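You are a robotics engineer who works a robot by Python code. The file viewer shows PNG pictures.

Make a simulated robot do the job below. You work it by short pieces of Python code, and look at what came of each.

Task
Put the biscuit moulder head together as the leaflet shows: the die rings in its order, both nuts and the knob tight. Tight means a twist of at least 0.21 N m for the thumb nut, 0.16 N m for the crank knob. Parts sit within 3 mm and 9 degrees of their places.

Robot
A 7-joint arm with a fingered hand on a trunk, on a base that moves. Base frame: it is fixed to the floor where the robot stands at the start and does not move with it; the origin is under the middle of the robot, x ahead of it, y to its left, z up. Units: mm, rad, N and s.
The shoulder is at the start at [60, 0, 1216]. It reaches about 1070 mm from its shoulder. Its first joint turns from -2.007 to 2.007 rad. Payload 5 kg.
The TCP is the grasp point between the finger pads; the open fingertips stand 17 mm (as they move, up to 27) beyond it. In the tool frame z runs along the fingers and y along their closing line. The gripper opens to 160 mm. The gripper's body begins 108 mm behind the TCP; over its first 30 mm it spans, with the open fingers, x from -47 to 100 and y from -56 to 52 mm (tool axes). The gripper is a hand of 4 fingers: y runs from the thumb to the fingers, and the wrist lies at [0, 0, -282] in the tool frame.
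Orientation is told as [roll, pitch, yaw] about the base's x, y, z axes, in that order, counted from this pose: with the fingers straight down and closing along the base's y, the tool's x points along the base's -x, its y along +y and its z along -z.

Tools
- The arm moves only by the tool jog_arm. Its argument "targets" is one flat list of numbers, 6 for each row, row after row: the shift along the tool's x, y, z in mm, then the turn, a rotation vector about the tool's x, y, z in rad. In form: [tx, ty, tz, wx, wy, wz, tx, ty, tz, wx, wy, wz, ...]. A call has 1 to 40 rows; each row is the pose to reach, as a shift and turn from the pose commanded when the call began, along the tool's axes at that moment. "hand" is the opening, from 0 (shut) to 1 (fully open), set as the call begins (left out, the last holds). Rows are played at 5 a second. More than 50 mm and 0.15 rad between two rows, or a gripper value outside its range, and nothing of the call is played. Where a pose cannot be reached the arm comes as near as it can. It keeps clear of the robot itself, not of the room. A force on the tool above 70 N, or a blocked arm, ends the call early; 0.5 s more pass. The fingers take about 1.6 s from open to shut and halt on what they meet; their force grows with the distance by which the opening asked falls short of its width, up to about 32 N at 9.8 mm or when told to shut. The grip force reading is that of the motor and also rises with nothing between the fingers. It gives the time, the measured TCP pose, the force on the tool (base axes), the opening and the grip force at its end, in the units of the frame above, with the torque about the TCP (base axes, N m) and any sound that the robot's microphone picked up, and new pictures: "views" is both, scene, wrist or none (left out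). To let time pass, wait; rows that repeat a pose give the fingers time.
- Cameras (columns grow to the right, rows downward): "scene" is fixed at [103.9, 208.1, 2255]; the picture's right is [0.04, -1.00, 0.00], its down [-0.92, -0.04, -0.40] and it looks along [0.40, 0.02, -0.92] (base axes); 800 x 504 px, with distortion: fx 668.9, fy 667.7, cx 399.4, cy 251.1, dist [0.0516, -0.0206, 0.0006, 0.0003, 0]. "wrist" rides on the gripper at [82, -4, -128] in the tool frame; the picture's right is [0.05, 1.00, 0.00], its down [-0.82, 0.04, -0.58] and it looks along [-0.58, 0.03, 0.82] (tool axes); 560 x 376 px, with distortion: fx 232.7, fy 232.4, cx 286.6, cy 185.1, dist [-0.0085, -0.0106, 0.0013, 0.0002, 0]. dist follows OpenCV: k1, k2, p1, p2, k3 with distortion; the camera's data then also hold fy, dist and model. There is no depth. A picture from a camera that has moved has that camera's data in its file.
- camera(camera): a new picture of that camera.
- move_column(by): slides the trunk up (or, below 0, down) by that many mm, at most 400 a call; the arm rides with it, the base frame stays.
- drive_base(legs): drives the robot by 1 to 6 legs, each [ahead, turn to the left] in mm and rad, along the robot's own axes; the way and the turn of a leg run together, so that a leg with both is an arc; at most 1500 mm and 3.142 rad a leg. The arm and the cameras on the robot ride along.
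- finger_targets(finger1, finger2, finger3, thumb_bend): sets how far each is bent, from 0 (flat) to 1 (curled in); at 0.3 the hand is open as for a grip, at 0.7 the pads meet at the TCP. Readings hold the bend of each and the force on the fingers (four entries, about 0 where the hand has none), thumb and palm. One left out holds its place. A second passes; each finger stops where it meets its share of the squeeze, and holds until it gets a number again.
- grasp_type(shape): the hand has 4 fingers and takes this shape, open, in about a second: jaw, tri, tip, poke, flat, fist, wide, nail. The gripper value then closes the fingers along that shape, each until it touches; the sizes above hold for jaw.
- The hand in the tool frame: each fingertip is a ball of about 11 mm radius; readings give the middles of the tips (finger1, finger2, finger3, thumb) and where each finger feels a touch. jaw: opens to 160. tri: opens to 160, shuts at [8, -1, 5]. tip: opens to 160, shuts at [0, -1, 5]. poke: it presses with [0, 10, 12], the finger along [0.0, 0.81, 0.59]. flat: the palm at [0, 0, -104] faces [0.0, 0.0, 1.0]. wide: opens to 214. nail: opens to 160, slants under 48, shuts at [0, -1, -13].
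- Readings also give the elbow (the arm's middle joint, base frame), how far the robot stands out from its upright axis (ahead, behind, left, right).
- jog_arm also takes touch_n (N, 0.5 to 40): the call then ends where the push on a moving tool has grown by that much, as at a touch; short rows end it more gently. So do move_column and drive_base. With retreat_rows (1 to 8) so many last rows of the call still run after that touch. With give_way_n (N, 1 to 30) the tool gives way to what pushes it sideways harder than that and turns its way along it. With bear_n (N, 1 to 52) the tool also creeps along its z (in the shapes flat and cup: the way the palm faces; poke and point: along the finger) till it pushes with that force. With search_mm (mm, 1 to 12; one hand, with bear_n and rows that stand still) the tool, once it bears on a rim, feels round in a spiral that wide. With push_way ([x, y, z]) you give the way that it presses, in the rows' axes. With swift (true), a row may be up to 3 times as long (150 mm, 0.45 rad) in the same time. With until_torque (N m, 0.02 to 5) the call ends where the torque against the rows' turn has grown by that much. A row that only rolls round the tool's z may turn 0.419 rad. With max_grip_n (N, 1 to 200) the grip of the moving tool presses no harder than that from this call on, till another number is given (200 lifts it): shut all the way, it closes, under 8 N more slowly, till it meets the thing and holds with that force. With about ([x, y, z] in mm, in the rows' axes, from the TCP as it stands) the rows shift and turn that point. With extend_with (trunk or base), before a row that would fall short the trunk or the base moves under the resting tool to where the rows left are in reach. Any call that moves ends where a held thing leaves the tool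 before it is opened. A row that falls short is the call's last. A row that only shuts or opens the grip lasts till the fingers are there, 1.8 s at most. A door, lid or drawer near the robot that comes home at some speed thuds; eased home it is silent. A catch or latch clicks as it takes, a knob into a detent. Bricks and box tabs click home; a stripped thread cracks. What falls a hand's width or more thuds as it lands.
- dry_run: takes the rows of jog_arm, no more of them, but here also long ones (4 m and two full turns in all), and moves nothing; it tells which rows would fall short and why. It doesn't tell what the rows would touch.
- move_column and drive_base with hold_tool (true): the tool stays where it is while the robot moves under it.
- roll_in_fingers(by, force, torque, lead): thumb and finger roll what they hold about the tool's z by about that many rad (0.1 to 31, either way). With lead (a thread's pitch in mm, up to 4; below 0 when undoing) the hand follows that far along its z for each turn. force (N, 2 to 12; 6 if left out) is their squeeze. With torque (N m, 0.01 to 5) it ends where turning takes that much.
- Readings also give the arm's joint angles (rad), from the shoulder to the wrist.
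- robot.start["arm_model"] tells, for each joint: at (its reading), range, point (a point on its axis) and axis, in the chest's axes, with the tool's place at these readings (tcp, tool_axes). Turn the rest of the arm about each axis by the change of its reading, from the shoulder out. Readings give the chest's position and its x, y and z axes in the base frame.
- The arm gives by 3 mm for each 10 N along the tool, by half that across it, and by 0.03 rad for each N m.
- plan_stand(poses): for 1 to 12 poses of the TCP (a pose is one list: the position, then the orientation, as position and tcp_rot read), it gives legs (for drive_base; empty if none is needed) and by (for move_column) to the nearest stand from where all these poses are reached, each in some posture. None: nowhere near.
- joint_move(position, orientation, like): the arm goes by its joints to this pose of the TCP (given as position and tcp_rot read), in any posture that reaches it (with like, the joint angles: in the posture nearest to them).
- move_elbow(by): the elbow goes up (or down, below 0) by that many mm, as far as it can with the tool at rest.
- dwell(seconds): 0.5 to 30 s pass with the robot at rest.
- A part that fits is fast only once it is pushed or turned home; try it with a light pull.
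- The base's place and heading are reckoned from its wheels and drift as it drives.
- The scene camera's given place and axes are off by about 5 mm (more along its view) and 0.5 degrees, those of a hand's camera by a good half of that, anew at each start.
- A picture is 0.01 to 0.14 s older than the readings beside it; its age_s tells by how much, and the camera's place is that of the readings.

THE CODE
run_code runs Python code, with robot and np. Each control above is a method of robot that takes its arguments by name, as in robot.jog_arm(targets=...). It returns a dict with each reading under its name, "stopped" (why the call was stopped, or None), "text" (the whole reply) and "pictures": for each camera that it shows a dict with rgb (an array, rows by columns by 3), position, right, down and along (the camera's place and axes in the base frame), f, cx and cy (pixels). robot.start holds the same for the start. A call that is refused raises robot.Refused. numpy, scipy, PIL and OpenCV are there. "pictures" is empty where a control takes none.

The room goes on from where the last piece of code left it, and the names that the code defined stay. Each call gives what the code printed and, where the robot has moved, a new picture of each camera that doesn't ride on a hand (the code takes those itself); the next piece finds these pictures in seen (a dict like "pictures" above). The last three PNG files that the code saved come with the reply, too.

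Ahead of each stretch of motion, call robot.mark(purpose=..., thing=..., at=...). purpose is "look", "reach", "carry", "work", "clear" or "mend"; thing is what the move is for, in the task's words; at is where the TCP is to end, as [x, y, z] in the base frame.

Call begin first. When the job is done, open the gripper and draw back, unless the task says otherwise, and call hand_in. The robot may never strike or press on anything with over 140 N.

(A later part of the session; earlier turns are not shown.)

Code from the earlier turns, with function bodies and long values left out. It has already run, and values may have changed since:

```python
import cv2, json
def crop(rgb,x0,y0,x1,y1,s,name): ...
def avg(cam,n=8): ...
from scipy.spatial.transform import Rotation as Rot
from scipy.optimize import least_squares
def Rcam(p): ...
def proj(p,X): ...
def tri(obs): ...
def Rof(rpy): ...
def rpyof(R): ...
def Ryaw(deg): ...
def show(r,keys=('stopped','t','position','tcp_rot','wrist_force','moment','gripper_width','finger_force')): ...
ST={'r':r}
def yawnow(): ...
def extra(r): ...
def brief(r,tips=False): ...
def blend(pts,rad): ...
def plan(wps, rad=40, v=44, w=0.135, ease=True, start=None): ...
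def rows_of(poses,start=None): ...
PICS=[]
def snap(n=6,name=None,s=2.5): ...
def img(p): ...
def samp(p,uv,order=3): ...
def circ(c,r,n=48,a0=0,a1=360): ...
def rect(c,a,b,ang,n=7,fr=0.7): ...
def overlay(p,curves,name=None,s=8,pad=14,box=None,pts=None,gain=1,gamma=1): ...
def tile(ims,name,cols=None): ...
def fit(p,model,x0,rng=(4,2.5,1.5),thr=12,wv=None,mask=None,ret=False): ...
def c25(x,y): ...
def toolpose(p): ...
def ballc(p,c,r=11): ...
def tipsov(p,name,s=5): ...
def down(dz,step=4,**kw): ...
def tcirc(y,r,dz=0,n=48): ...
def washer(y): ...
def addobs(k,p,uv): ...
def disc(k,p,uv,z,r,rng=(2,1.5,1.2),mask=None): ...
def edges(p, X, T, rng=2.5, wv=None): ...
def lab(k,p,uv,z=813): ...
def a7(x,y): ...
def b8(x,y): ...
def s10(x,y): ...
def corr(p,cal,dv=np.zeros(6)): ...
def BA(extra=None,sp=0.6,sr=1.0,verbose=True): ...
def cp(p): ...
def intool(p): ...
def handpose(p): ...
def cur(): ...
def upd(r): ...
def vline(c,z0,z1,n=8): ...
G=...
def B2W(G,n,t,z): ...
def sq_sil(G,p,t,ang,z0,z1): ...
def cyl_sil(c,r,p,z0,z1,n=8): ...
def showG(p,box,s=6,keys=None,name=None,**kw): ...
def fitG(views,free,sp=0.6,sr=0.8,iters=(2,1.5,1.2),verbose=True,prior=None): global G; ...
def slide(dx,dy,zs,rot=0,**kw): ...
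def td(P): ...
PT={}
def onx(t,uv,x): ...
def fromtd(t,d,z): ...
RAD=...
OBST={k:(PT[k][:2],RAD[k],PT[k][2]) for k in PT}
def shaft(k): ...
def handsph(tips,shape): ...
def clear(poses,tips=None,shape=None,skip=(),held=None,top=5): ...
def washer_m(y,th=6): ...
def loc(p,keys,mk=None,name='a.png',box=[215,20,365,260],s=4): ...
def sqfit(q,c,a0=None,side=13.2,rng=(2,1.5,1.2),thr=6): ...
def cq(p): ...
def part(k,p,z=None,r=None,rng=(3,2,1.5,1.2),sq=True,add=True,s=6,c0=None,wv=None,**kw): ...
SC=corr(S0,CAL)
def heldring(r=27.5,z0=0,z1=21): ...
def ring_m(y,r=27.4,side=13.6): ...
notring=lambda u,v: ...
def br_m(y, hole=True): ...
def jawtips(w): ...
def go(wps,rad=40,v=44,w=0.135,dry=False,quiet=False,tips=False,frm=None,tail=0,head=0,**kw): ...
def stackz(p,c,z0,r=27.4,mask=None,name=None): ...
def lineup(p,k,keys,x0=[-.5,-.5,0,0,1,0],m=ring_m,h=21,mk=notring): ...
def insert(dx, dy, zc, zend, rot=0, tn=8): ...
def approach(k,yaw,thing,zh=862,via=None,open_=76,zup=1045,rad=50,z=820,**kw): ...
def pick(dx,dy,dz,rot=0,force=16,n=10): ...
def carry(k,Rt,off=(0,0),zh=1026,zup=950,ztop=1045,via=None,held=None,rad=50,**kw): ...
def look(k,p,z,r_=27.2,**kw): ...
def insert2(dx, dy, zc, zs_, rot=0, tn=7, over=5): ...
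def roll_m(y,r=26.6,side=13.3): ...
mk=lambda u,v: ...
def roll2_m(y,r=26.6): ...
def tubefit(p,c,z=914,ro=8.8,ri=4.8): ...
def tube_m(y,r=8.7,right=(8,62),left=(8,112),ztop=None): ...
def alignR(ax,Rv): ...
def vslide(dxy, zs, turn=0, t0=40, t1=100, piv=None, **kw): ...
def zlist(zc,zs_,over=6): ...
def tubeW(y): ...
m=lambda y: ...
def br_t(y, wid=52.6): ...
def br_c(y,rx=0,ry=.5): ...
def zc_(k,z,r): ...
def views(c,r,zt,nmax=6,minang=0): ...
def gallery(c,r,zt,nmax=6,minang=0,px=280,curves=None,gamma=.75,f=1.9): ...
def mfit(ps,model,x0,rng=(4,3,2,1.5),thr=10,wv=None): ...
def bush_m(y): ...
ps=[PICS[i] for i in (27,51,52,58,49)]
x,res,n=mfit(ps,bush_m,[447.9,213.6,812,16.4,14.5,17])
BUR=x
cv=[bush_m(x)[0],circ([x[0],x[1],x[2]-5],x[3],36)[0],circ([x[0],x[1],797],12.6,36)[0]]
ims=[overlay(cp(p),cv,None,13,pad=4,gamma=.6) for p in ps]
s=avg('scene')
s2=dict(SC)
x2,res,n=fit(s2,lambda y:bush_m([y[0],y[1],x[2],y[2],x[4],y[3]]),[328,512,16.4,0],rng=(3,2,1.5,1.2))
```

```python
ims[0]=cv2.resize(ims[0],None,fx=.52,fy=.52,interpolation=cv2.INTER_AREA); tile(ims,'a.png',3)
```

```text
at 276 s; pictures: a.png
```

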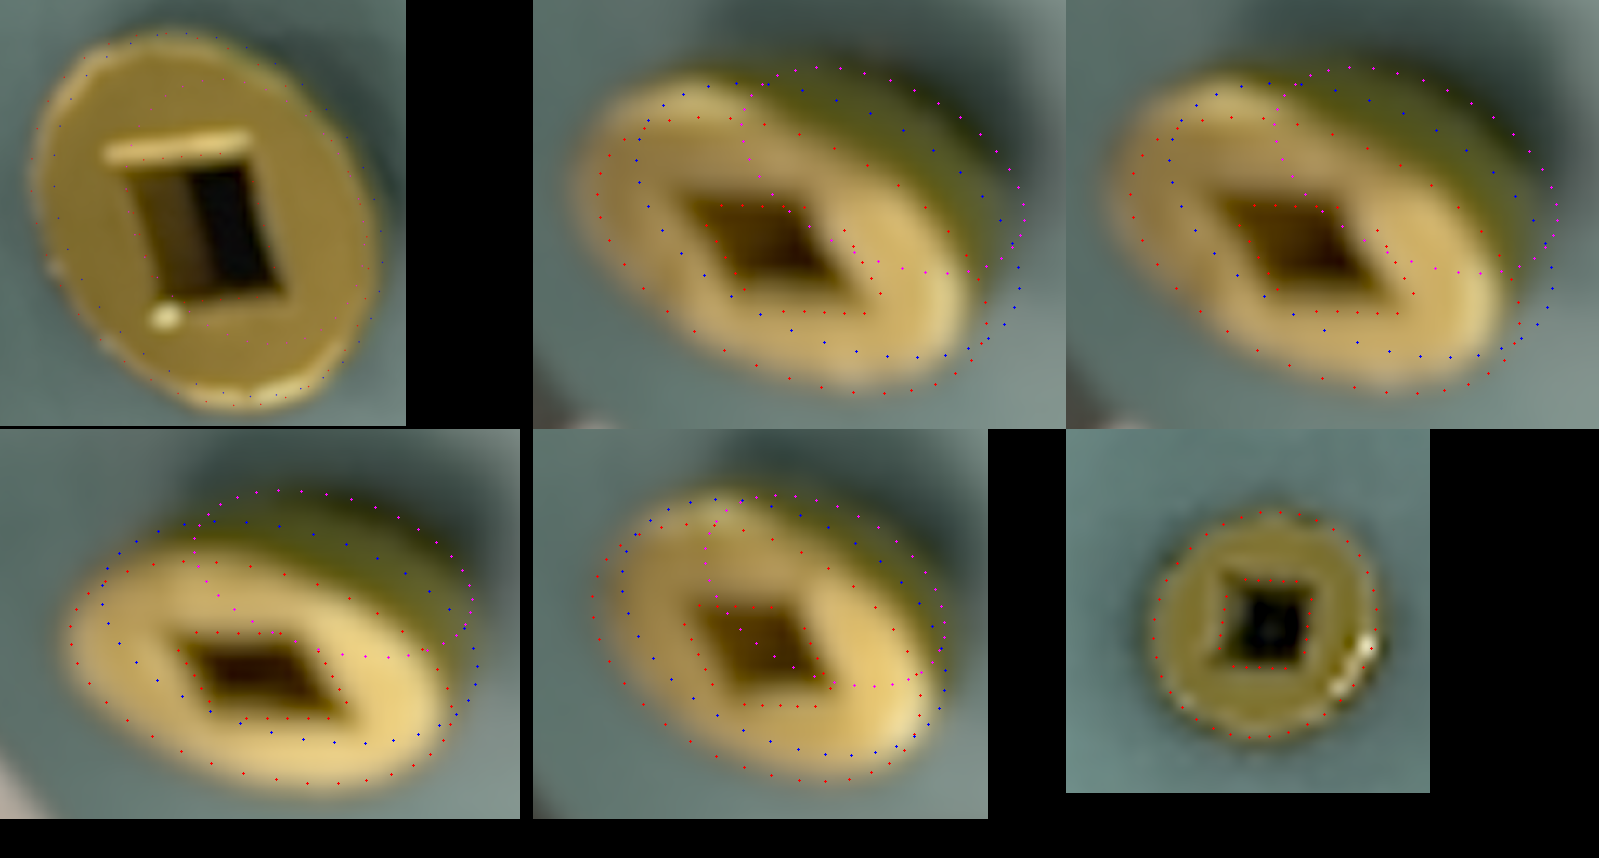

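```python
PT['bushR']=np.array([446.3,213,810.]); PT['bushL']=np.array([327.3,510.5,810.]); RAD['bushR']=RAD['bushL']=16.5
OBST['bushR']=(PT['bushR'][:2],17,813); OBST['bushL']=(PT['bushL'][:2],17,813)
for k in ('nutL','nutR'): OBST[k]=(OBST[k][0],15,814)
for i,yy in enumerate(np.linspace(-85,85,9)): OBST['B%d'%i]=(B2W(G,0,yy,0)[:2],28,945)
def nailtips(w,idle=0):
    y=w/2+9; I=[(124.5,-15),(105,0),(94,5)][idle]
    return [[30,*I],[0,y,-12],[-30,*I],[0,-y-3,-14]]
def scan(k,z,yaws,w=42,skip=('table',)):
    for yaw in yaws:
        ps=[(np.r_[PT[k][:2],z],Ryaw(yaw))]*2; ST['P']=ps[0][0]; c0=ST['cR']; ST['cR']=ps[0][1]
        o=[clear(ps,nailtips(w,i),'nail',skip=skip+(k,),top=2) for i in (0,1,2)]
        ST.pop('P'); ST['cR']=c0
        print(yaw,[(a,b[0]) for a,b in sorted(sum(o,[]),key=lambda a:a[1][0])[:4]])
scan('bushR',808,(-100,-74,-50,-20,16)); print(); scan('bushL',808,range(-180,130,15))
```

```text
-100 [('plate', 43.5), ('plate', 58.5), ('plate', 66.1), ('gearR', 69.4)]
-74 [('gearR', 25.0), ('gearR', 25.5), ('gearR', 25.6), ('plate', 90.4)]
-50 [('gearR', -11.0), ('gearR', -3.5), ('gearR', 4.0), ('cap', 104.6)]
-20 [('gearR', -11.0), ('gearR', -3.0), ('gearR', 5.0), ('nutL', 56.8)]
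16 [('gearR', 37.6), ('gearR', 38.0), ('gearR', 42.5), ('nutL', 44.8)]

-180 [('wall', 18.2), ('wall', 18.2), ('wall', 18.2), ('nutL', 23.0)]
-165 [('nutL', -1.5), ('nutL', 1.2), ('nutL', 9.4), ('wall', 13.7)]
-150 [('nutL', -1.4), ('nutL', 6.8), ('wall', 14.2), ('wall', 14.2)]
-135 [('nutL', -2.0), ('nutL', 3.0), ('nutL', 12.4), ('wall', 19.6)]
-120 [('nutL', 2.3), ('nutL', 4.3), ('gearL', 7.2), ('nutL', 11.1)]
-105 [('gearL', -11.0), ('gearL', 0.7), ('gearL', 8.3), ('wall', 10.2)]
-90 [('gearL', -5.1), ('wall', 1.7), ('wall', 1.7), ('wall', 1.7)]
-75 [('gearL', -11.0), ('wall', -1.8), ('wall', -1.8), ('wall', -1.8)]
-60 [('wall', -0.3), ('wall', -0.3), ('wall', -0.3), ('gearL', 0.4)]
-45 [('wall', 6.3), ('wall', 6.3), ('wall', 6.3), ('gearL', 31.9)]
-30 [('wall', -11.4), ('wall', 0.8), ('wall', 5.5), ('gearL', 57.1)]
-15 [('wall', -28.1), ('wall', -12.4), ('wall', -6.1), ('nutL', 81.4)]
0 [('wall', -36.8), ('wall', -18.6), ('wall', -11.2), ('nutL', 67.7)]
15 [('wall', -36.8), ('wall', -17.4), ('wall', -9.5), ('nutL', 56.6)]
30 [('wall', -37.5), ('wall', -18.2), ('wall', -10.3), ('nutL', 50.1)]
45 [('wall', -35.8), ('wall', -18.0), ('wall', -10.7), ('nutL', 50.8)]
60 [('wall', -25.5), ('wall', -10.3), ('wall', -4.3), ('nutL', 58.7)]
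75 [('wall', -7.4), ('wall', 4.1), ('wall', 8.3), ('gearL', 51.4)]
90 [('wall', 17.5), ('wall', 24.5), ('wall', 25.8), ('gearL', 47.0)]
105 [('wall', 36.2), ('wall', 36.2), ('wall', 36.2), ('gearL', 49.9)]
120 [('wall', 36.2), ('wall', 36.2), ('wall', 36.2), ('gearL', 59.1)]
at 276 s; pictures: none, as the robot has not moved
```

```python
P,Rc=cur()
robot.mark(purpose='clear',thing='bridge plate',at=[float(P[0]),float(P[1]),1000.])
r=go([([P[0],P[1],975],Rc)],head=3,hand=62/160,tips=True)
P79=snap(6,'a.png')
```

```text
t 278.8 P [696.9, -0.8, 974.1] rpy [  1.4   0.2 -79.4] F [0.4, 0.1, -0.2] M [0.02, 0.01, -0.04] w 61.7 gf 0.1 q [-0.15  0.32 -0.06  2.28 -0.11  0.6  -0.28] chestz 1215.9 ["joints allow a turn about the tool's z of: [5.061, -3.491]"]
   tips [[29.4, 124.3, -14.3], [0.0, 42.2, -1.7], [-29.7, 121.7, -13.3], [0.1, -43.5, -4.5]] ff [0.0, 0.1, 0.0, 0.0, 0.0, 0.0] bend [0.02, 0.56, 0.02, 0.43]
at 279 s; pictures: scene, a.png
```

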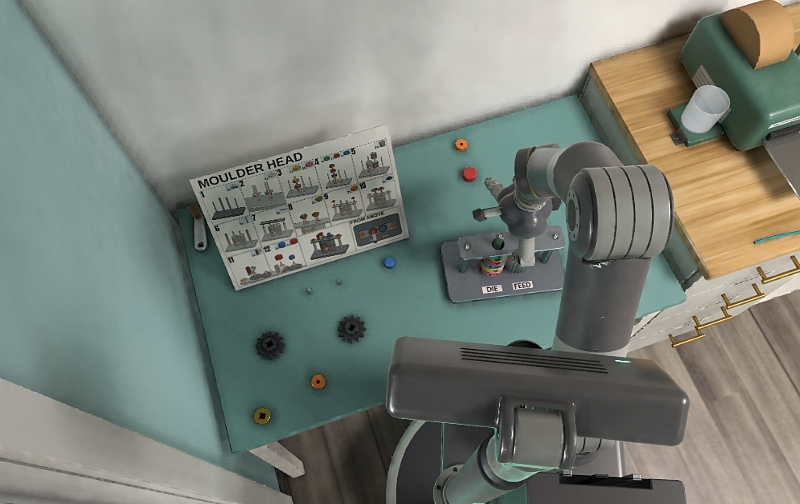

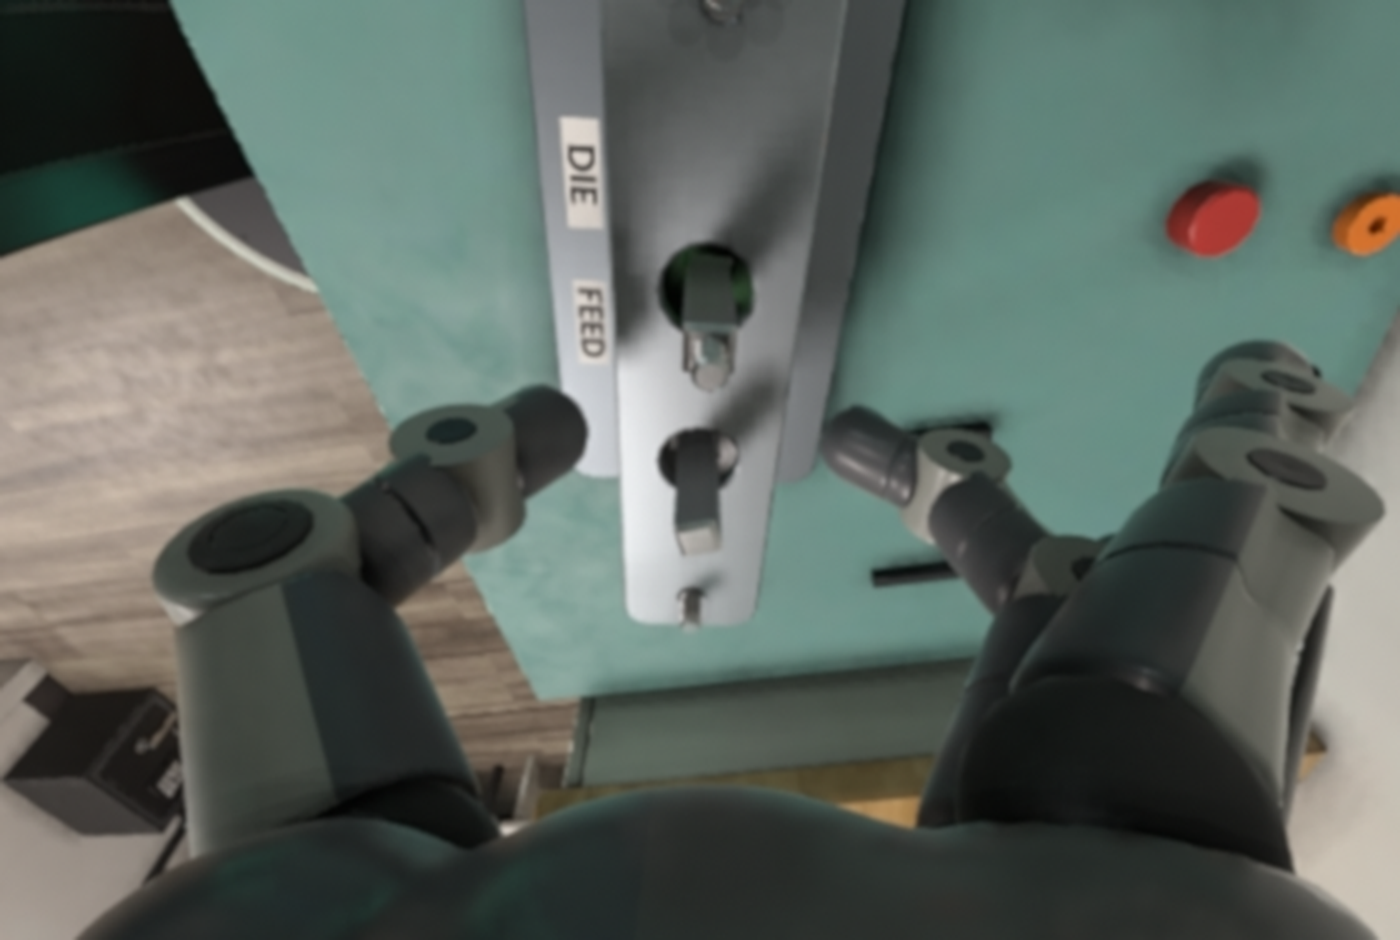

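```python
fitG([(P79,['lDIE','lFEED','Dtop','Ftop','Ftop2','stud'],None)],[],sp=1.0,sr=0.8,iters=(2.5,1.5,1.2))
q=cp(P79); print(handpose(P79)[0])
def br_w(y):
    X,T=br_m([0,0,0,0,224,52.6,29,13.2,95,4.8]); R=Rot.from_euler('z',y[3],degrees=True)*Rot.from_rotvec(np.radians([y[4],0,0])); return np.array(y[:3])+R.apply(X),R.apply(T)
x,res,n=fit(q,br_w,[G['ox'],G['oy'],942,G['phi'],0],rng=(3,2,1.5,1.2)); print(x,res,n); BRW=x
Rp=Ryaw(-74); tg=PT['bushR']+Rp@[0,1.3,0]; P,Rc=cur()
robot.mark(purpose='reach',thing='brass bush',at=[float(tg[0]),float(tg[1]),808.])
wps=[([P[0],P[1],1045],Rc),([520,165,1010],Rp),([tg[0],tg[1],905],Rp),([tg[0],tg[1],838],Rp)]
ps=plan(wps,50); print(len(ps),clear(ps,nailtips(44),'nail',skip=('table',),top=6))
go(wps,50,dry=True);
```

```text
{}
dv [ 0.19 -0.68 -1.19 -0.53  0.77  0.1 ] sd [0.14 0.2  0.22]
[('lDIE', 27, 0.4), ('lFEED', 18, 0.5), ('Dtop', 17, 0.3), ('Ftop', 15, 0.8), ('Ftop2', 17, 0.6), ('stud', 11, 0.5)]
[695.49  -1.02 972.43]
[695.03   0.12 942.13   9.86   0.55] 0.3756485990607932 108
13 [('feed', (23.7, 0, 24)), ('die', (24.5, 0, 24)), ('bushR', (29.0, 12, 12)), ('gearR', (36.5, 12, 6)), ('B4', (40.1, 0, 24)), ('B3', (40.8, 0, 24))]
13 rows every row is in reach
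fingertips at the last pose, as now bent (base frame): [[558.0, 277.0, 852.0], [487.0, 226.0, 838.0], [573.0, 219.0, 850.0], [406.0, 202.0, 841.0]]
at 279 s; pictures: scene
```

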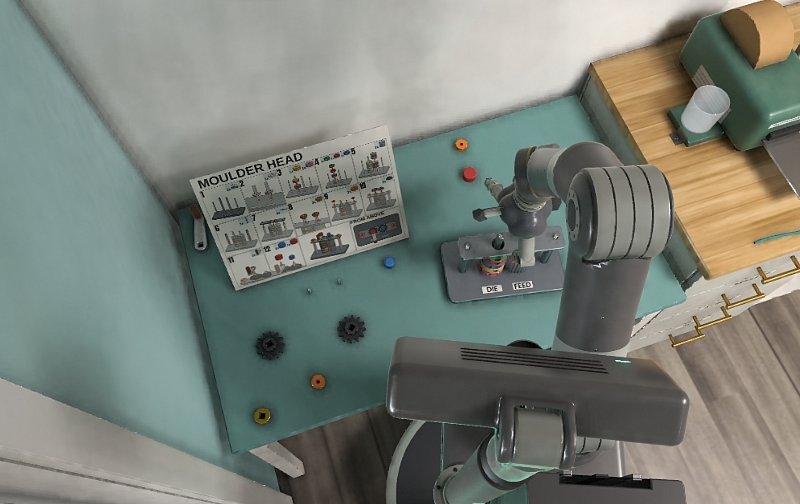

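```python
def Rn(yaw,roll=1.3): return Rof([np.radians(roll),0,np.radians(yaw)])
Rp=Rn(-74); tg=PT['bushR']+Rp@[0,.6,0]
wps=[([P[0],P[1],1045],Rc),([520,165,1010],Rp),([tg[0],tg[1],905],Rp),([tg[0],tg[1],834],Rp)]
r=go(wps,50,hand=43/160,tips=True)
P80=snap(6,'a.png'); q=cq(P80)
def lookb(p,c0,h,name='b.png',r0=16.6):
    q=cq(p); x,res,n=fit(q,lambda y:bush_m([y[0],y[1],y[2],r0,y[3],y[4]]),[c0[0],c0[1],c0[2],13.6,h],rng=(6,4,2.5,1.5,1.2),thr=8)
    x2,res2,n2=fit(q,lambda y:bush_m([y[0],y[1],c0[2],y[2],y[3],y[4]]),[c0[0],c0[1],r0,13.6,h],rng=(6,4,2.5,1.5,1.2),thr=8)
    Ph,Rh=handpose(p); yaw=np.degrees(rpyof(Rh)[2]); d=Rh.T@(np.r_[x2[:2],c0[2]]-Ph)
    print('z free',x,round(res,2),n,'| z fixed',x2,round(res2,2),n2); print('hand',Ph,round(yaw,1),'in tool',d,'hole vs hand',round((x2[4]-yaw+45)%90-45,1))
    overlay(q,[bush_m([x2[0],x2[1],c0[2],x2[2],x2[3],x2[4]])[0]],name,10,pad=12,gamma=.7); return d,x2
d,x2=lookb(P80,PT['bushR'],16)
```

```text
13 rows would fall short: row 9, 10 (row 9: joint 4 at its end (1 is at the shoulder); short by 22.0 mm and 0.0 rad; another posture of the arm reaches the last pose; with extend_with the robot looks for a place from which the rows are in reach)
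fingertips at the last pose, as now bent (base frame): [[557.0, 277.0, 850.0], [487.0, 226.0, 835.0], [572.0, 219.0, 849.0], [405.0, 202.0, 836.0]]
Traceback (most recent call last):
  File "code112", line 4, in <module>
    r=go(wps,50,hand=43/160,tips=True)
  File "code43", line 14, in go
    if 'extend_with' not in kw: raise Exception('not in reach')
                                ^^^^^^^^^^^^^^^^^^^^^^^^^^^^^^^
Exception: not in reach
at 279 s; pictures: scene
```

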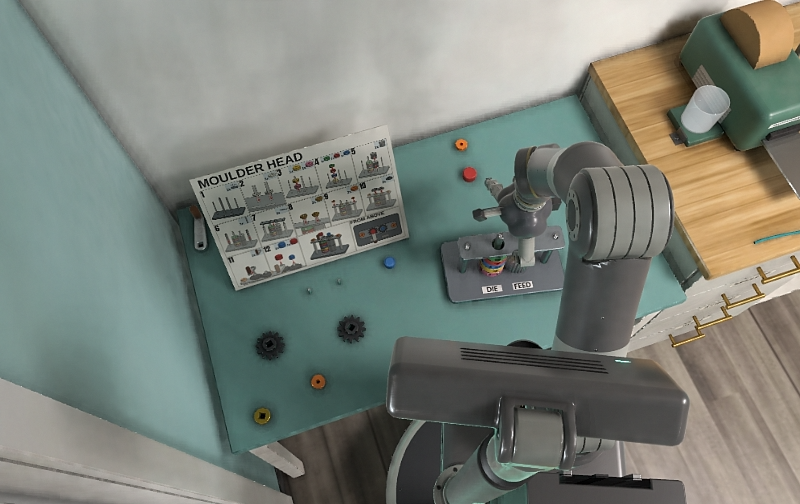

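```python
wps=[([P[0],P[1],1045],Rc),([560,160,1000],Rp),([tg[0]+22,tg[1]+4,880],Rp),([tg[0],tg[1],845],Rp),([tg[0],tg[1],832],Rp)]
ps=plan(wps,50); print(len(ps),clear(ps,nailtips(44),'nail',skip=('table',),top=6))
go(wps,50,dry=True);
go(wps+[([tg[0],tg[1],806],Rp),([tg[0],tg[1],845],Rp)],50,dry=True);
```

```text
13 [('feed', (23.6, 0, 24)), ('bushR', (23.8, 12, 12)), ('die', (24.5, 0, 24)), ('gearR', (34.4, 12, 6)), ('B4', (39.8, 0, 24)), ('B3', (40.5, 0, 24))]
13 rows every row is in reach
fingertips at the last pose, as now bent (base frame): [[557.0, 277.0, 848.0], [487.0, 226.0, 833.0], [572.0, 219.0, 847.0], [405.0, 202.0, 834.0]]
14 rows every row is in reach
fingertips at the last pose, as now bent (base frame): [[557.0, 277.0, 861.0], [487.0, 226.0, 846.0], [572.0, 219.0, 860.0], [405.0, 202.0, 847.0]]
at 279 s; pictures: scene
```

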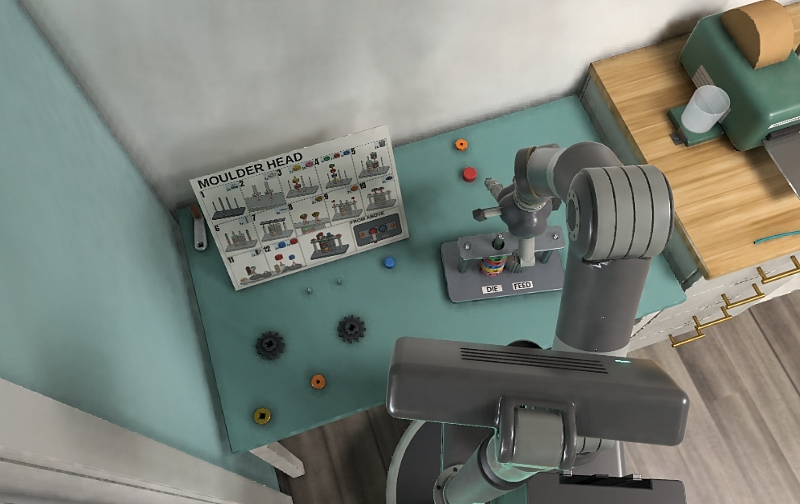

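```python
r=go(wps,50,hand=43/160,tips=True)
P80=snap(6,'a.png'); q=cq(P80)
def lookb(p,c0,h,name='b.png',r0=16.6):
    q=cq(p); x,res,n=fit(q,lambda y:bush_m([y[0],y[1],y[2],r0,y[3],y[4]]),[c0[0],c0[1],c0[2],13.6,h],rng=(6,4,2.5,1.5,1.2),thr=8)
    x2,res2,n2=fit(q,lambda y:bush_m([y[0],y[1],c0[2],y[2],y[3],y[4]]),[c0[0],c0[1],r0,13.6,h],rng=(6,4,2.5,1.5,1.2),thr=8)
    Ph,Rh=handpose(p); yaw=np.degrees(rpyof(Rh)[2]); d=Rh.T@(np.r_[x2[:2],c0[2]]-Ph)
    print('z free',x,round(res,2),n,'| z fixed',x2,round(res2,2),n2); print('hand',Ph,round(yaw,1),'in tool',d,'hole vs hand',round((x2[4]-yaw+45)%90-45,1))
    overlay(q,[bush_m([x2[0],x2[1],c0[2],x2[2],x2[3],x2[4]])[0]],name,10,pad=12,gamma=.7); return d,x2
d,x2=lookb(P80,PT['bushR'],16)
print(mfit([PICS[i] for i in (27,51,58,49)]+[P80],bush_m,BUR))
```

```text
t 281.9 P [444.3, 214.6, 831.9] rpy [  1.5   0.3 -74. ] F [0.4, -0.2, -0.8] M [0.01, 0.0, 0.0] w 41.7 gf 0.1 q [-1.1   0.62 -0.04  2.53 -0.19 -0.04  1.  ] chestz 1216.0 ["joints allow a turn about the tool's z of: [3.665, -5.411]"]
   tips [[30.3, 124.3, -14.9], [-0.3, 32.7, -12.4], [-28.6, 124.1, -14.8], [0.4, -32.9, -14.0]] ff [0.0, 0.0, 0.0, 0.0, 0.1, 0.0] bend [0.01, 0.64, 0.02, 0.5]
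z free [446.41 214.79 811.3   12.06  14.9 ] 0.33 50 | z fixed [446.67 214.1   16.74  12.17  14.9 ] 0.33 50
hand [443.72 214.91 831.19] -74.1 in tool [-1.66  2.08 21.24] hole vs hand -1.0
(array([445.9 , 212.94, 809.75,  16.7 ,  13.19,  15.44]), np.float64(0.5478420408864303), 247)
at 282 s; pictures: scene, a.png, b.png
```

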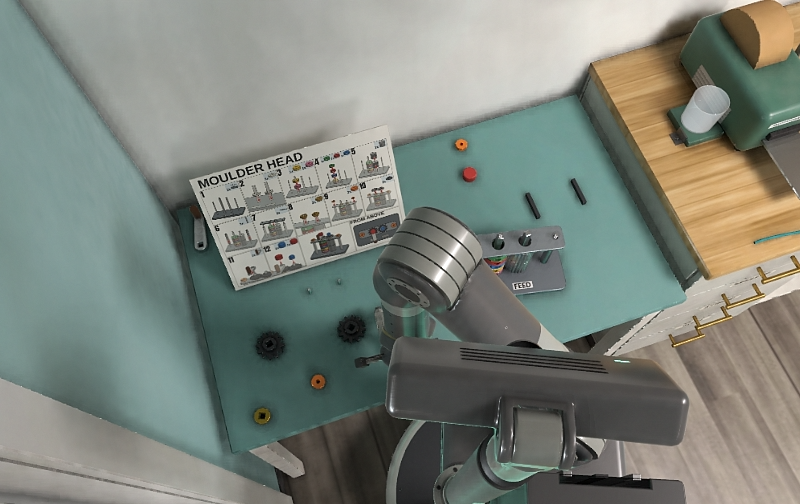

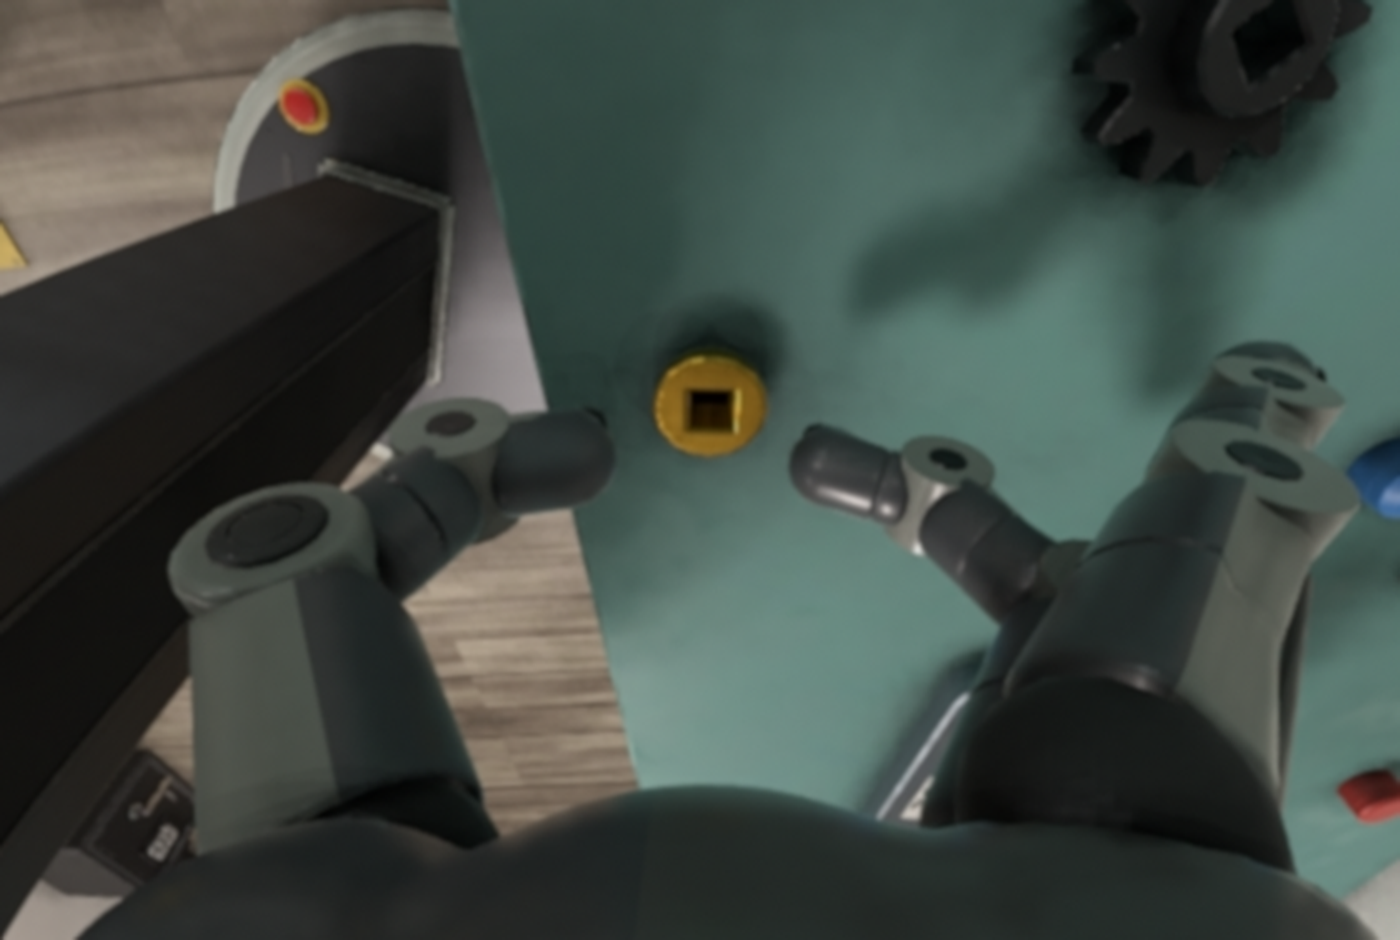

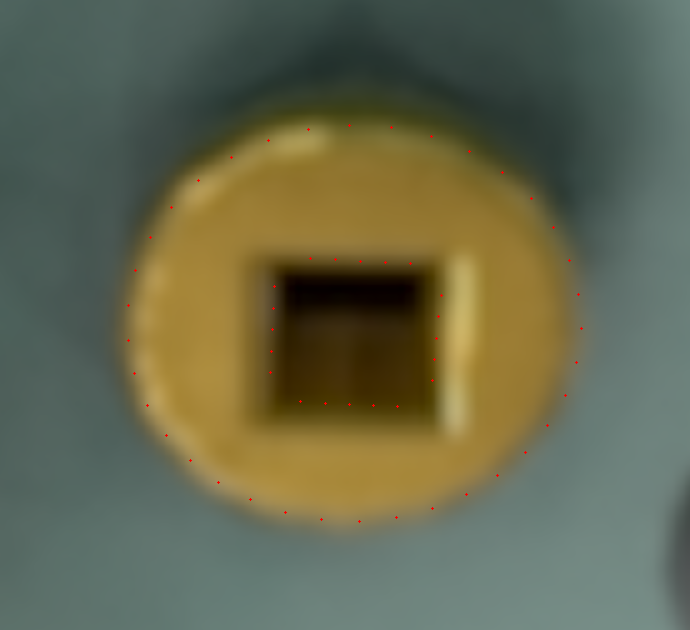

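```python
r=slide(-1.4,2.4,[7,15,21,24,24.8]); brief(r)
P81=snap(4); d,x2=lookb(P81,np.r_[x2[:2],810],15)
if abs(d[0])<1.5 and abs(d[1]+.5)<2 and -5.5<d[2]<-2.6:
    r=slide(0,0,[0]*6,hand=0,max_grip_n=8); brief(r,True)
    P82=snap(4,'a.png')
```

```text
t 283.1 P [449.5, 213.8, 806.4] rpy [  1.5   0.3 -74. ] F [-0.3, -0.3, 1.3] M [0.02, 0.06, 0.02] w 41.7 gf 0.1 q [-1.1   0.71 -0.06  2.5  -0.17 -0.12  1.01] chestz 1215.9 ["joints allow a turn about the tool's z of: [3.491, -4.014]"]
z free [447.3  208.92 805.31  15.41  17.48] 0.13 53 | z fixed [446.31 211.95  16.    14.86  17.48] 0.13 53
hand [447.21 214.11 807.22] -74.0 in tool [-1.82 -1.38 -2.82] hole vs hand 1.5
at 283 s; pictures: scene, b.png
```

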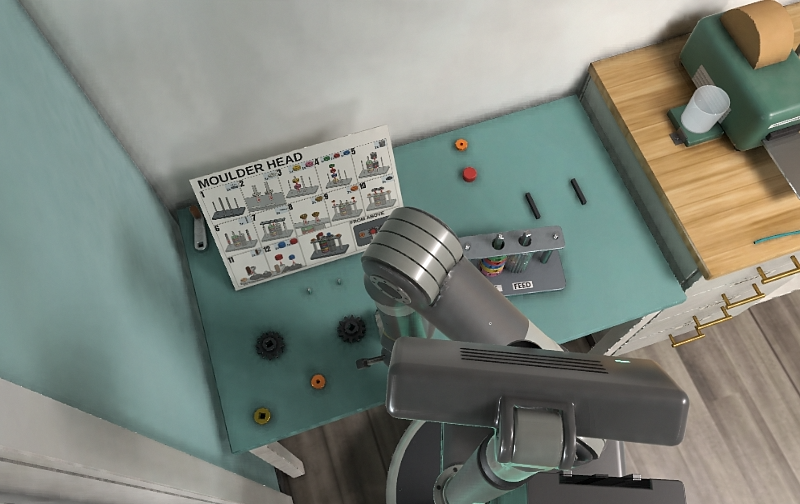

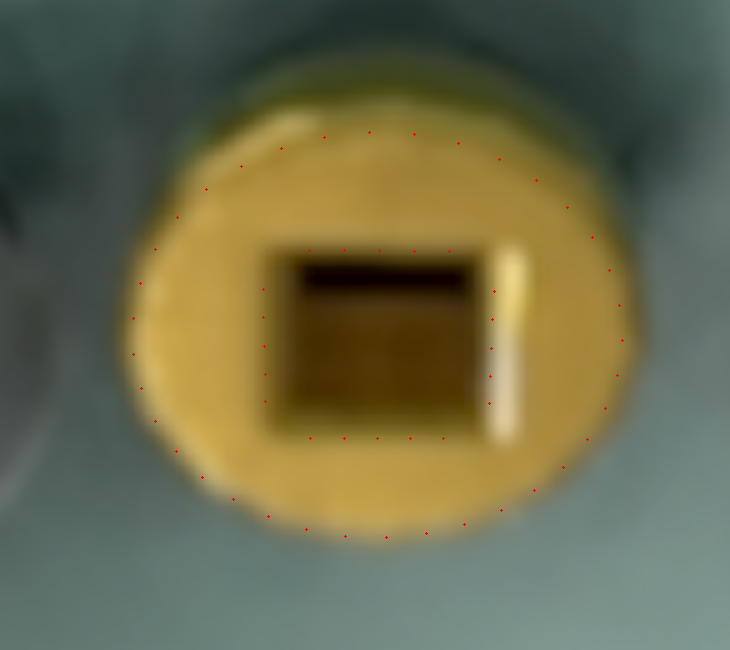

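```python
r=slide(-1,0,[.6]*6,hand=0,max_grip_n=8); brief(r,True)
P82=snap(4)
robot.mark(purpose='carry',thing='brass bush',at=[float(shaft('die')[0]),float(shaft('die')[1]),945.])
r=slide(0,0,[-3,-9,-17,-25,-30]); brief(r,True)
P83=snap(6,'a.png')
def bush_t(y,r=16.2,side=14.9): return ring_m(y,r,side)
for p in (P82,P83):
    cq(p); t=intool(p); x,res,n=fit(t,bush_t,[-.5,-.5,-3.5,0,0,0],rng=(4,3,2,1.5,1.2),thr=8); print(x,res,n)
overlay(t,[bush_t(x)[0]],'b.png',10,pad=22,gamma=.7);
```

```text
t 284.8 P [450.1, 212.7, 807.3] rpy [  1.7   0.3 -74. ] F [-0.3, -0.6, 1.4] M [0.01, 0.0, -0.01] w 28.3 gf 5.2 q [-1.1   0.71 -0.06  2.51 -0.17 -0.12  1.01] chestz 1216.0 ['mean force: [-0.16, -0.01, 0.87]', 'touch: [-, [1.2, 15.7, -8.5], -, [0.8, -17.8, -10.9]]', "joints allow a turn about the tool's z of: [3.491, -4.014]"]
   tips [[30.3, 107.1, -1.1], [0.1, 22.9, -11.8], [-29.6, 106.6, -2.1], [0.3, -28.2, -13.8]] ff [0.0, 4.1, 0.0, 0.0, 4.2, 0.0] bend [0.17, 0.69, 0.17, 0.52]
t 286.2 P [449.5, 210.7, 834.6] rpy [  1.7   0.3 -74. ] F [-0.4, 0.2, -0.8] M [0.0, 0.01, 0.02] w 24.2 gf 8.3 q [-1.08  0.61 -0.04  2.54 -0.19 -0.04  0.98] chestz 1215.9 ['touch: [-, [1.9, 16.3, -2.4], -, [1.2, -18.2, -1.8]]', "joints allow a turn about the tool's z of: [3.665, -5.585]"]
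   tips [[31.0, 95.9, 4.1], [-0.6, 23.2, -11.4], [-30.6, 94.5, 4.1], [-0.2, -26.0, -14.2]] ff [0.0, 6.4, 0.0, 0.1, 6.4, 0.1] bend [0.26, 0.69, 0.26, 0.54]
[ 0.76 -1.49 -3.68  2.16 -5.46 -2.25] 0.1745682665413656 62
[-0.39 -0.78  2.39  0.21  0.76 -1.62] 0.1247710215376443 65
at 286 s; pictures: scene, a.png, b.png
```

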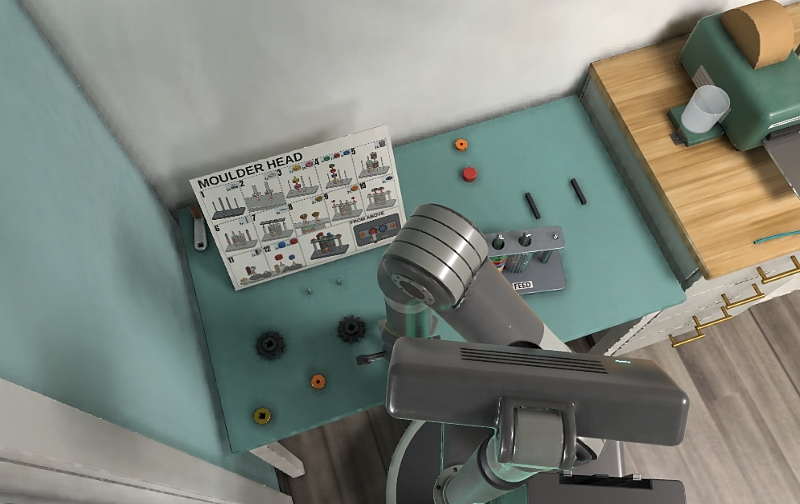

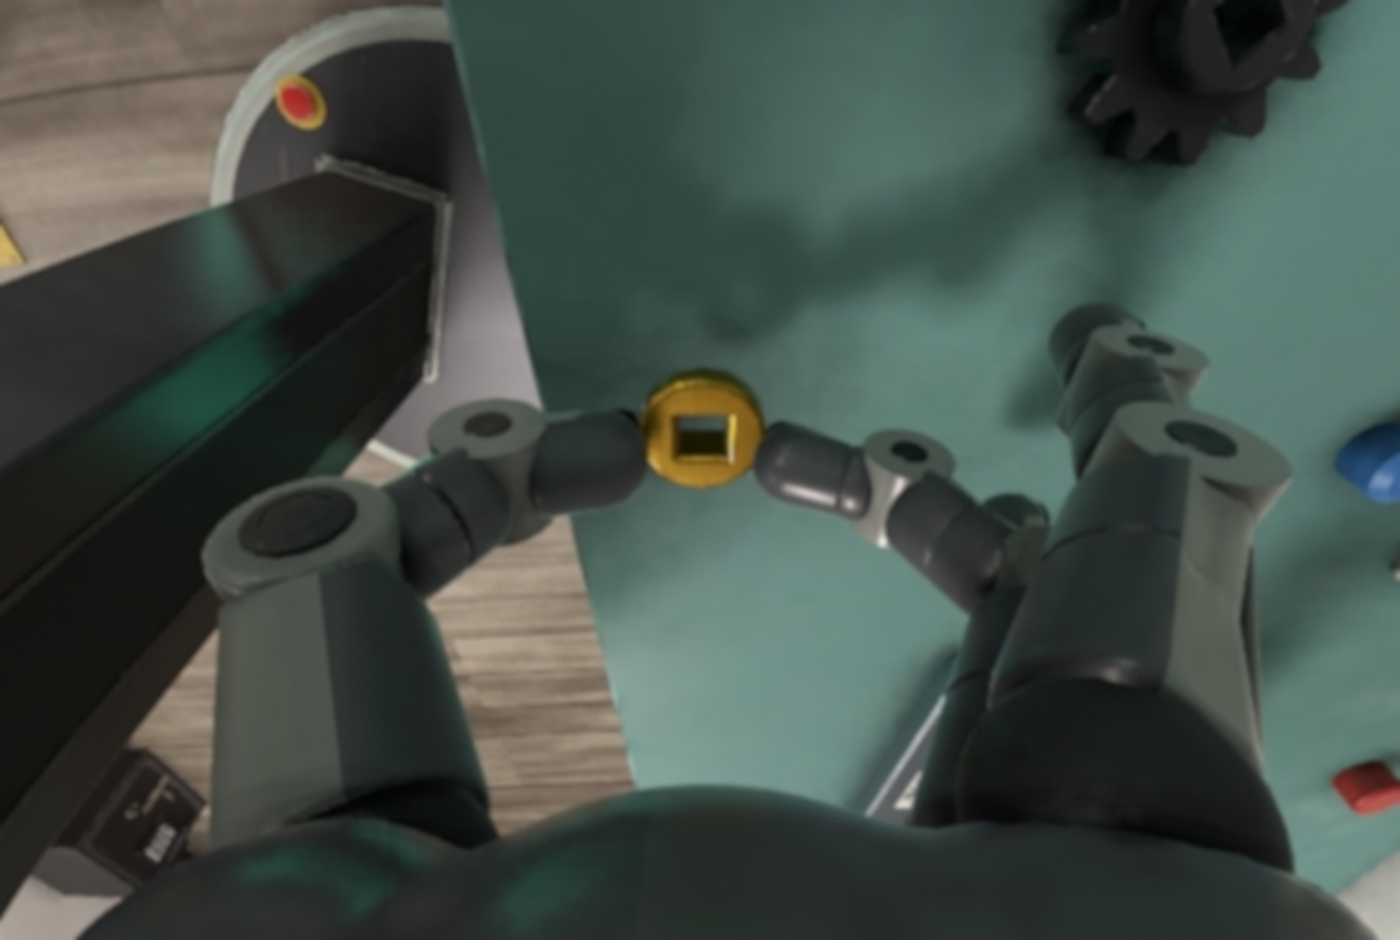

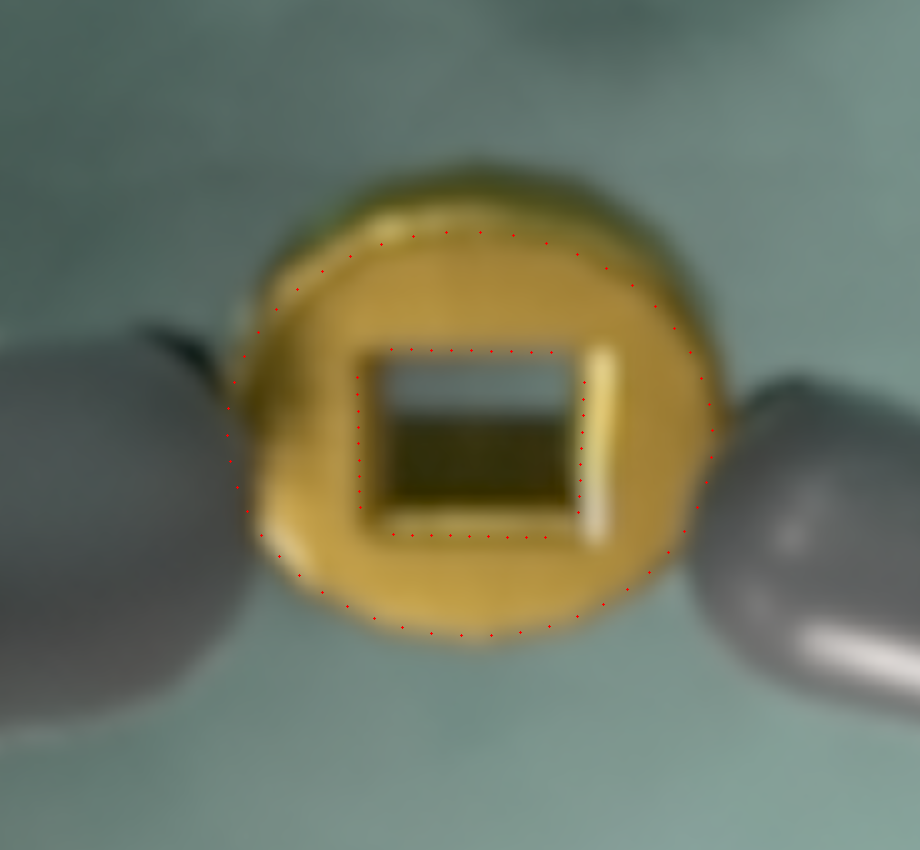

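```python
import time
def bush_t(y,r=15.8,side=14.5): return ring_m(y,r,side)
xa=fit(intool(P83),bush_t,[1.5,-.8,-.8,0,0,-1.6],rng=(3,2,1.5,1.2),thr=8)[0]
time.sleep(1.0); P84=snap(6); cq(P84); xb=fit(intool(P84),bush_t,xa,rng=(3,2,1.5,1.2),thr=8)[0]; print(xa,xb)
assert abs(xb[2]-xa[2])<.8
OBST.pop('bushR',None)
heldb=np.array([[1.5+11*np.cos(a),11*np.sin(a),z,5] for a in np.radians(np.arange(0,360,45)) for z in (2,9)])
P,Rc=cur(); Rt=Rn(G['phi']-90+xb[5],1.4); tg=shaft('die')-Rt@[xb[0],xb[1],0]
wps=[([P[0]+18,P[1],880],Rc),([590,125,1040],Rt),([tg[0],tg[1],1040],Rt),([tg[0],tg[1],1019],Rt)]
ps=plan(wps,50,v=36); print(len(ps),clear(ps,held=heldb,skip=('table',),top=5))
r=go(wps,50,v=36,tips=True)
P85=snap(8,'a.png')
def notbush(u,v): return (np.hypot((u-281)/29,(v-172)/28)>1)&((v<160)|(abs(u-281)<18))
fitG([(P85,['lDIE','lFEED','Dsil','Dtop','PLtop','PLsil','plate'],notbush)],[],sp=0.8,sr=0.8,iters=(2.5,1.5,1.2)); Ph,Rh=handpose(P85)
t=intool(P85); x,res,n=fit(t,bush_t,xb,rng=(3,2,1.5,1.2),thr=8); print('in hand',x,res,n)
print('hand',Ph,np.degrees(rpyof(Rh)),'stud top in tool',Rh.T@(np.r_[shaft('die')[:2],995.2]-Ph))
tile([overlay(t,[bush_t(x)[0],tcirc(x,12.6,17)[0]],None,8,pad=14),showG(P85,[215,0,345,200],4)],'b.png')
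```

```text
[ 2.86 -0.81 -1.03  0.31 -4.97 -1.03] [ 2.9  -0.8  -1.07  0.35 -4.93 -1.08]
14 [('die', (5.8, 13, 45)), ('gearR', (31.8, 0, 6)), ('feed', (39.1, 13, 39)), ('pL', (43.5, 6, 18)), ('B8', (44.1, 6, 18))]
cR resynced
t 287.9 P [520.4, 175.9, 952.2] rpy [  1.8   0.1 -76.9] F [0.0, -0.6, -0.6] M [0.01, -0.01, 0.02] w 7.5 gf 0.0 q [-0.63  0.23  0.16  2.54 -0.25  0.41  0.59] chestz 1215.9 ["joints allow a turn about the tool's z of: [3.491, -4.363]", 'heard: thud', 'stopped in row 7: the held thing left the tool; the commanded pose is now the measured one']
   tips [[29.9, 122.9, -14.2], [-0.4, 11.6, -11.7], [-30.4, 123.9, -14.1], [-0.2, -17.5, -13.8]] ff [0.1, 0.0, 0.1, 0.0, 0.0, 0.1] bend [0.03, 0.74, 0.01, 0.58]
{}
dv [0. 0. 0. 0. 0. 0.] sd [0.8 0.8 0.8]
[]
in hand [ -1.44   1.49   7.72 -30.67 -17.42 -32.68] 0.18873523643723736 15
hand [518.64 177.31 951.  ] [  1.64   0.05 -77.04] stud top in tool [-182.88  134.97  -40.5 ]
at 288 s; pictures: scene, a.png, b.png
```

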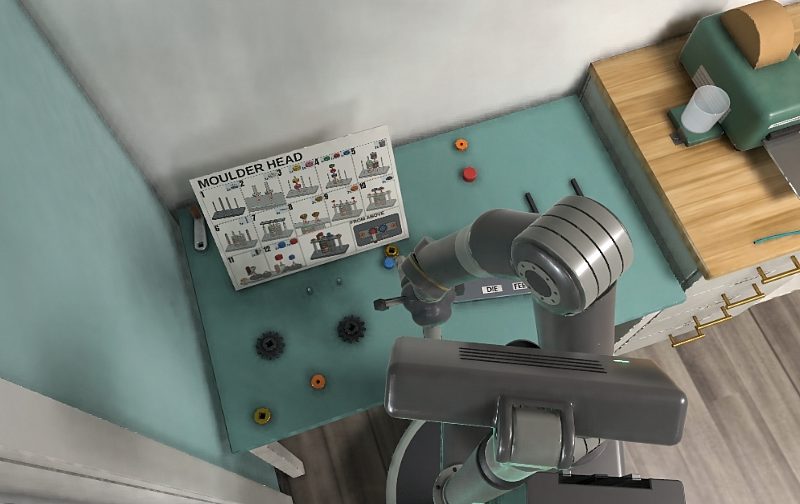

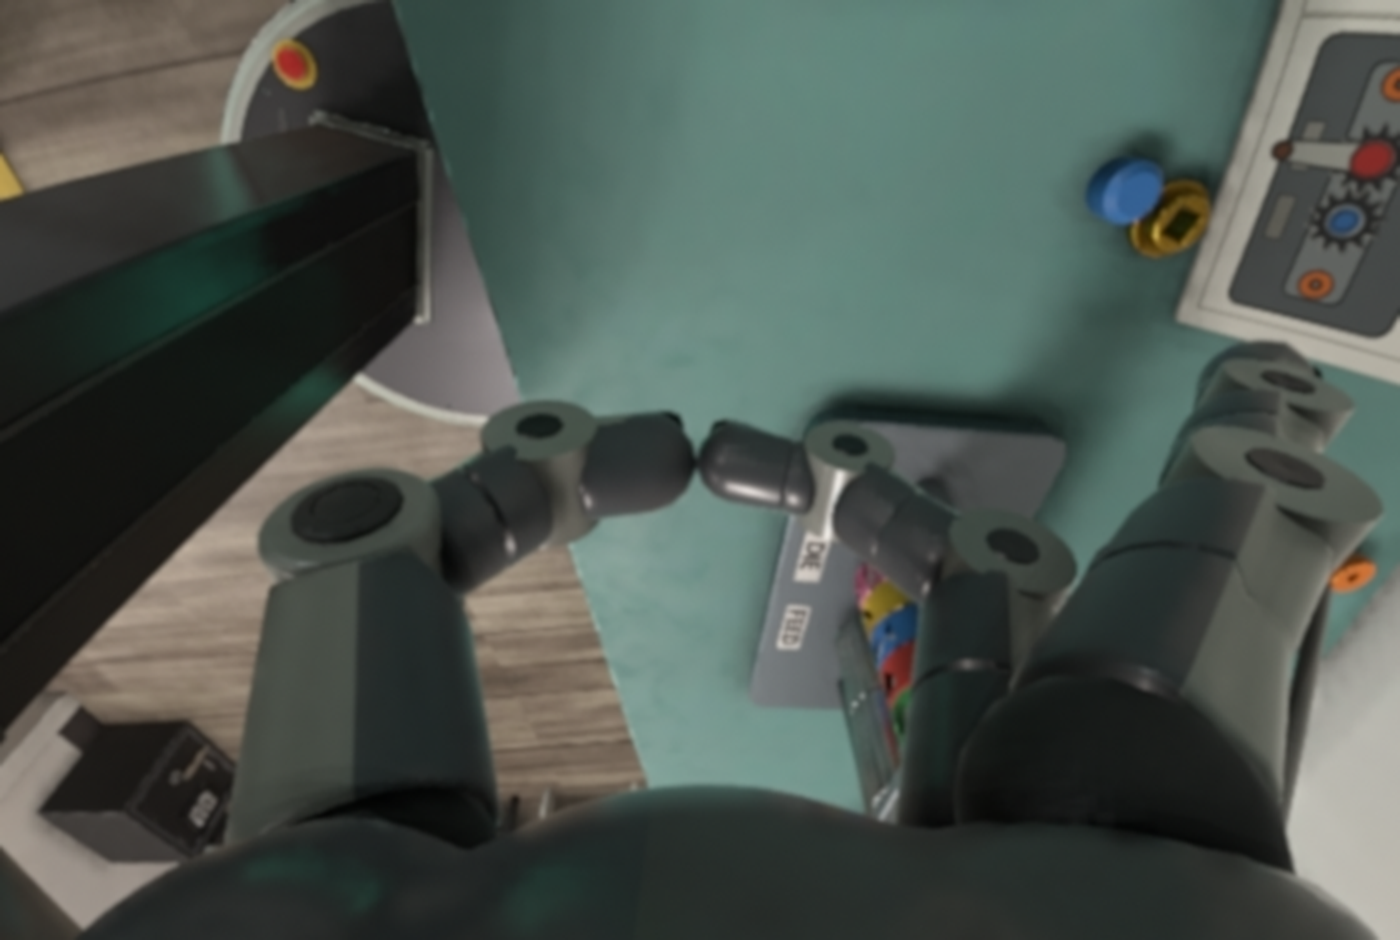

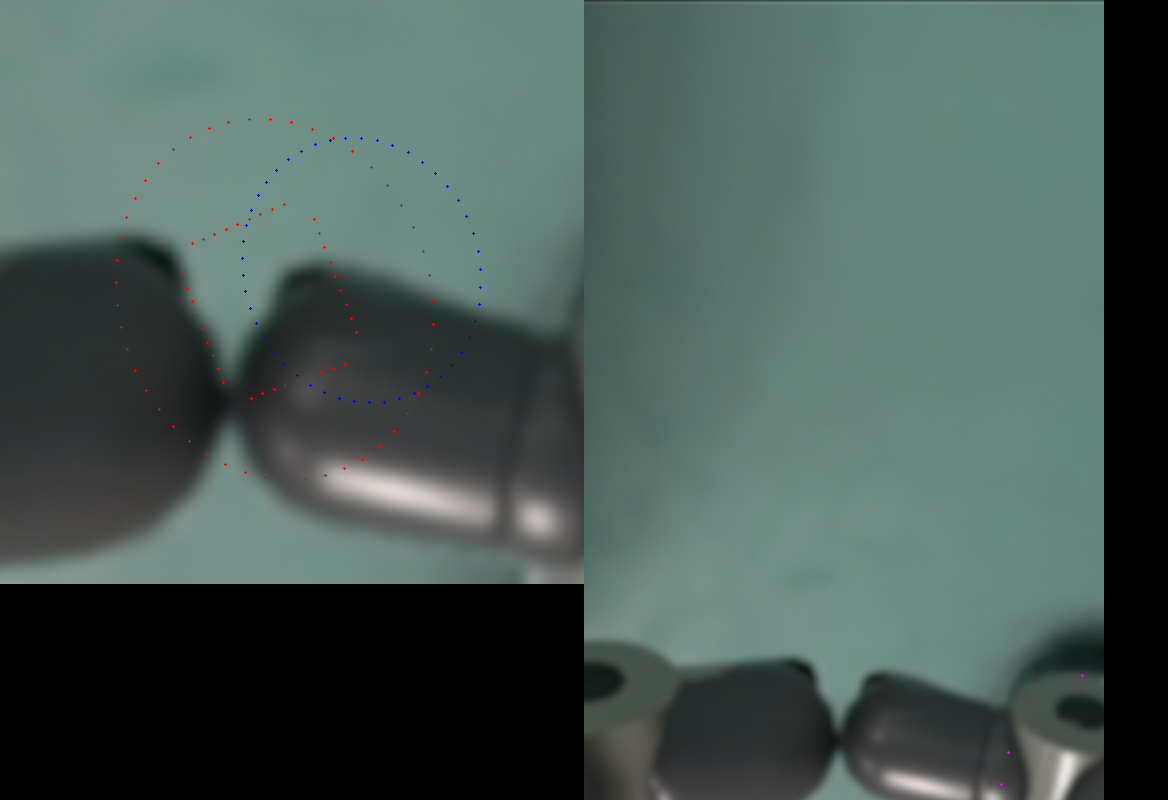

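```python
P86=snap(10); crop(P86['rgb'],410,40,520,140,9,'a.png')
s=avg('scene',12); s2=dict(SC); s2['rgb']=s['rgb']; s2.pop('spl',None); s2.pop('f32',None); SCN=s2
crop(s['rgb'],350,215,440,290,11,'b.png')
for nm,us,uw in (('cap',(388.8,262.3),c25(1133,187)),('bush',(391.5,251),c25(1183,220))):
    print(nm,tri([(SCN,np.array(us)),(cq(P86),uw)]))
```

```text
0.7438148462213896
cap (array([688.62, 264.69, 812.07]), [array([-0.84, -0.08]), array([-1.27,  1.81])])
bush (array([714.9 , 259.77, 818.26]), [array([-0.84, -0.11]), array([-1.37,  1.71])])
at 288 s; pictures: a.png, b.png
```

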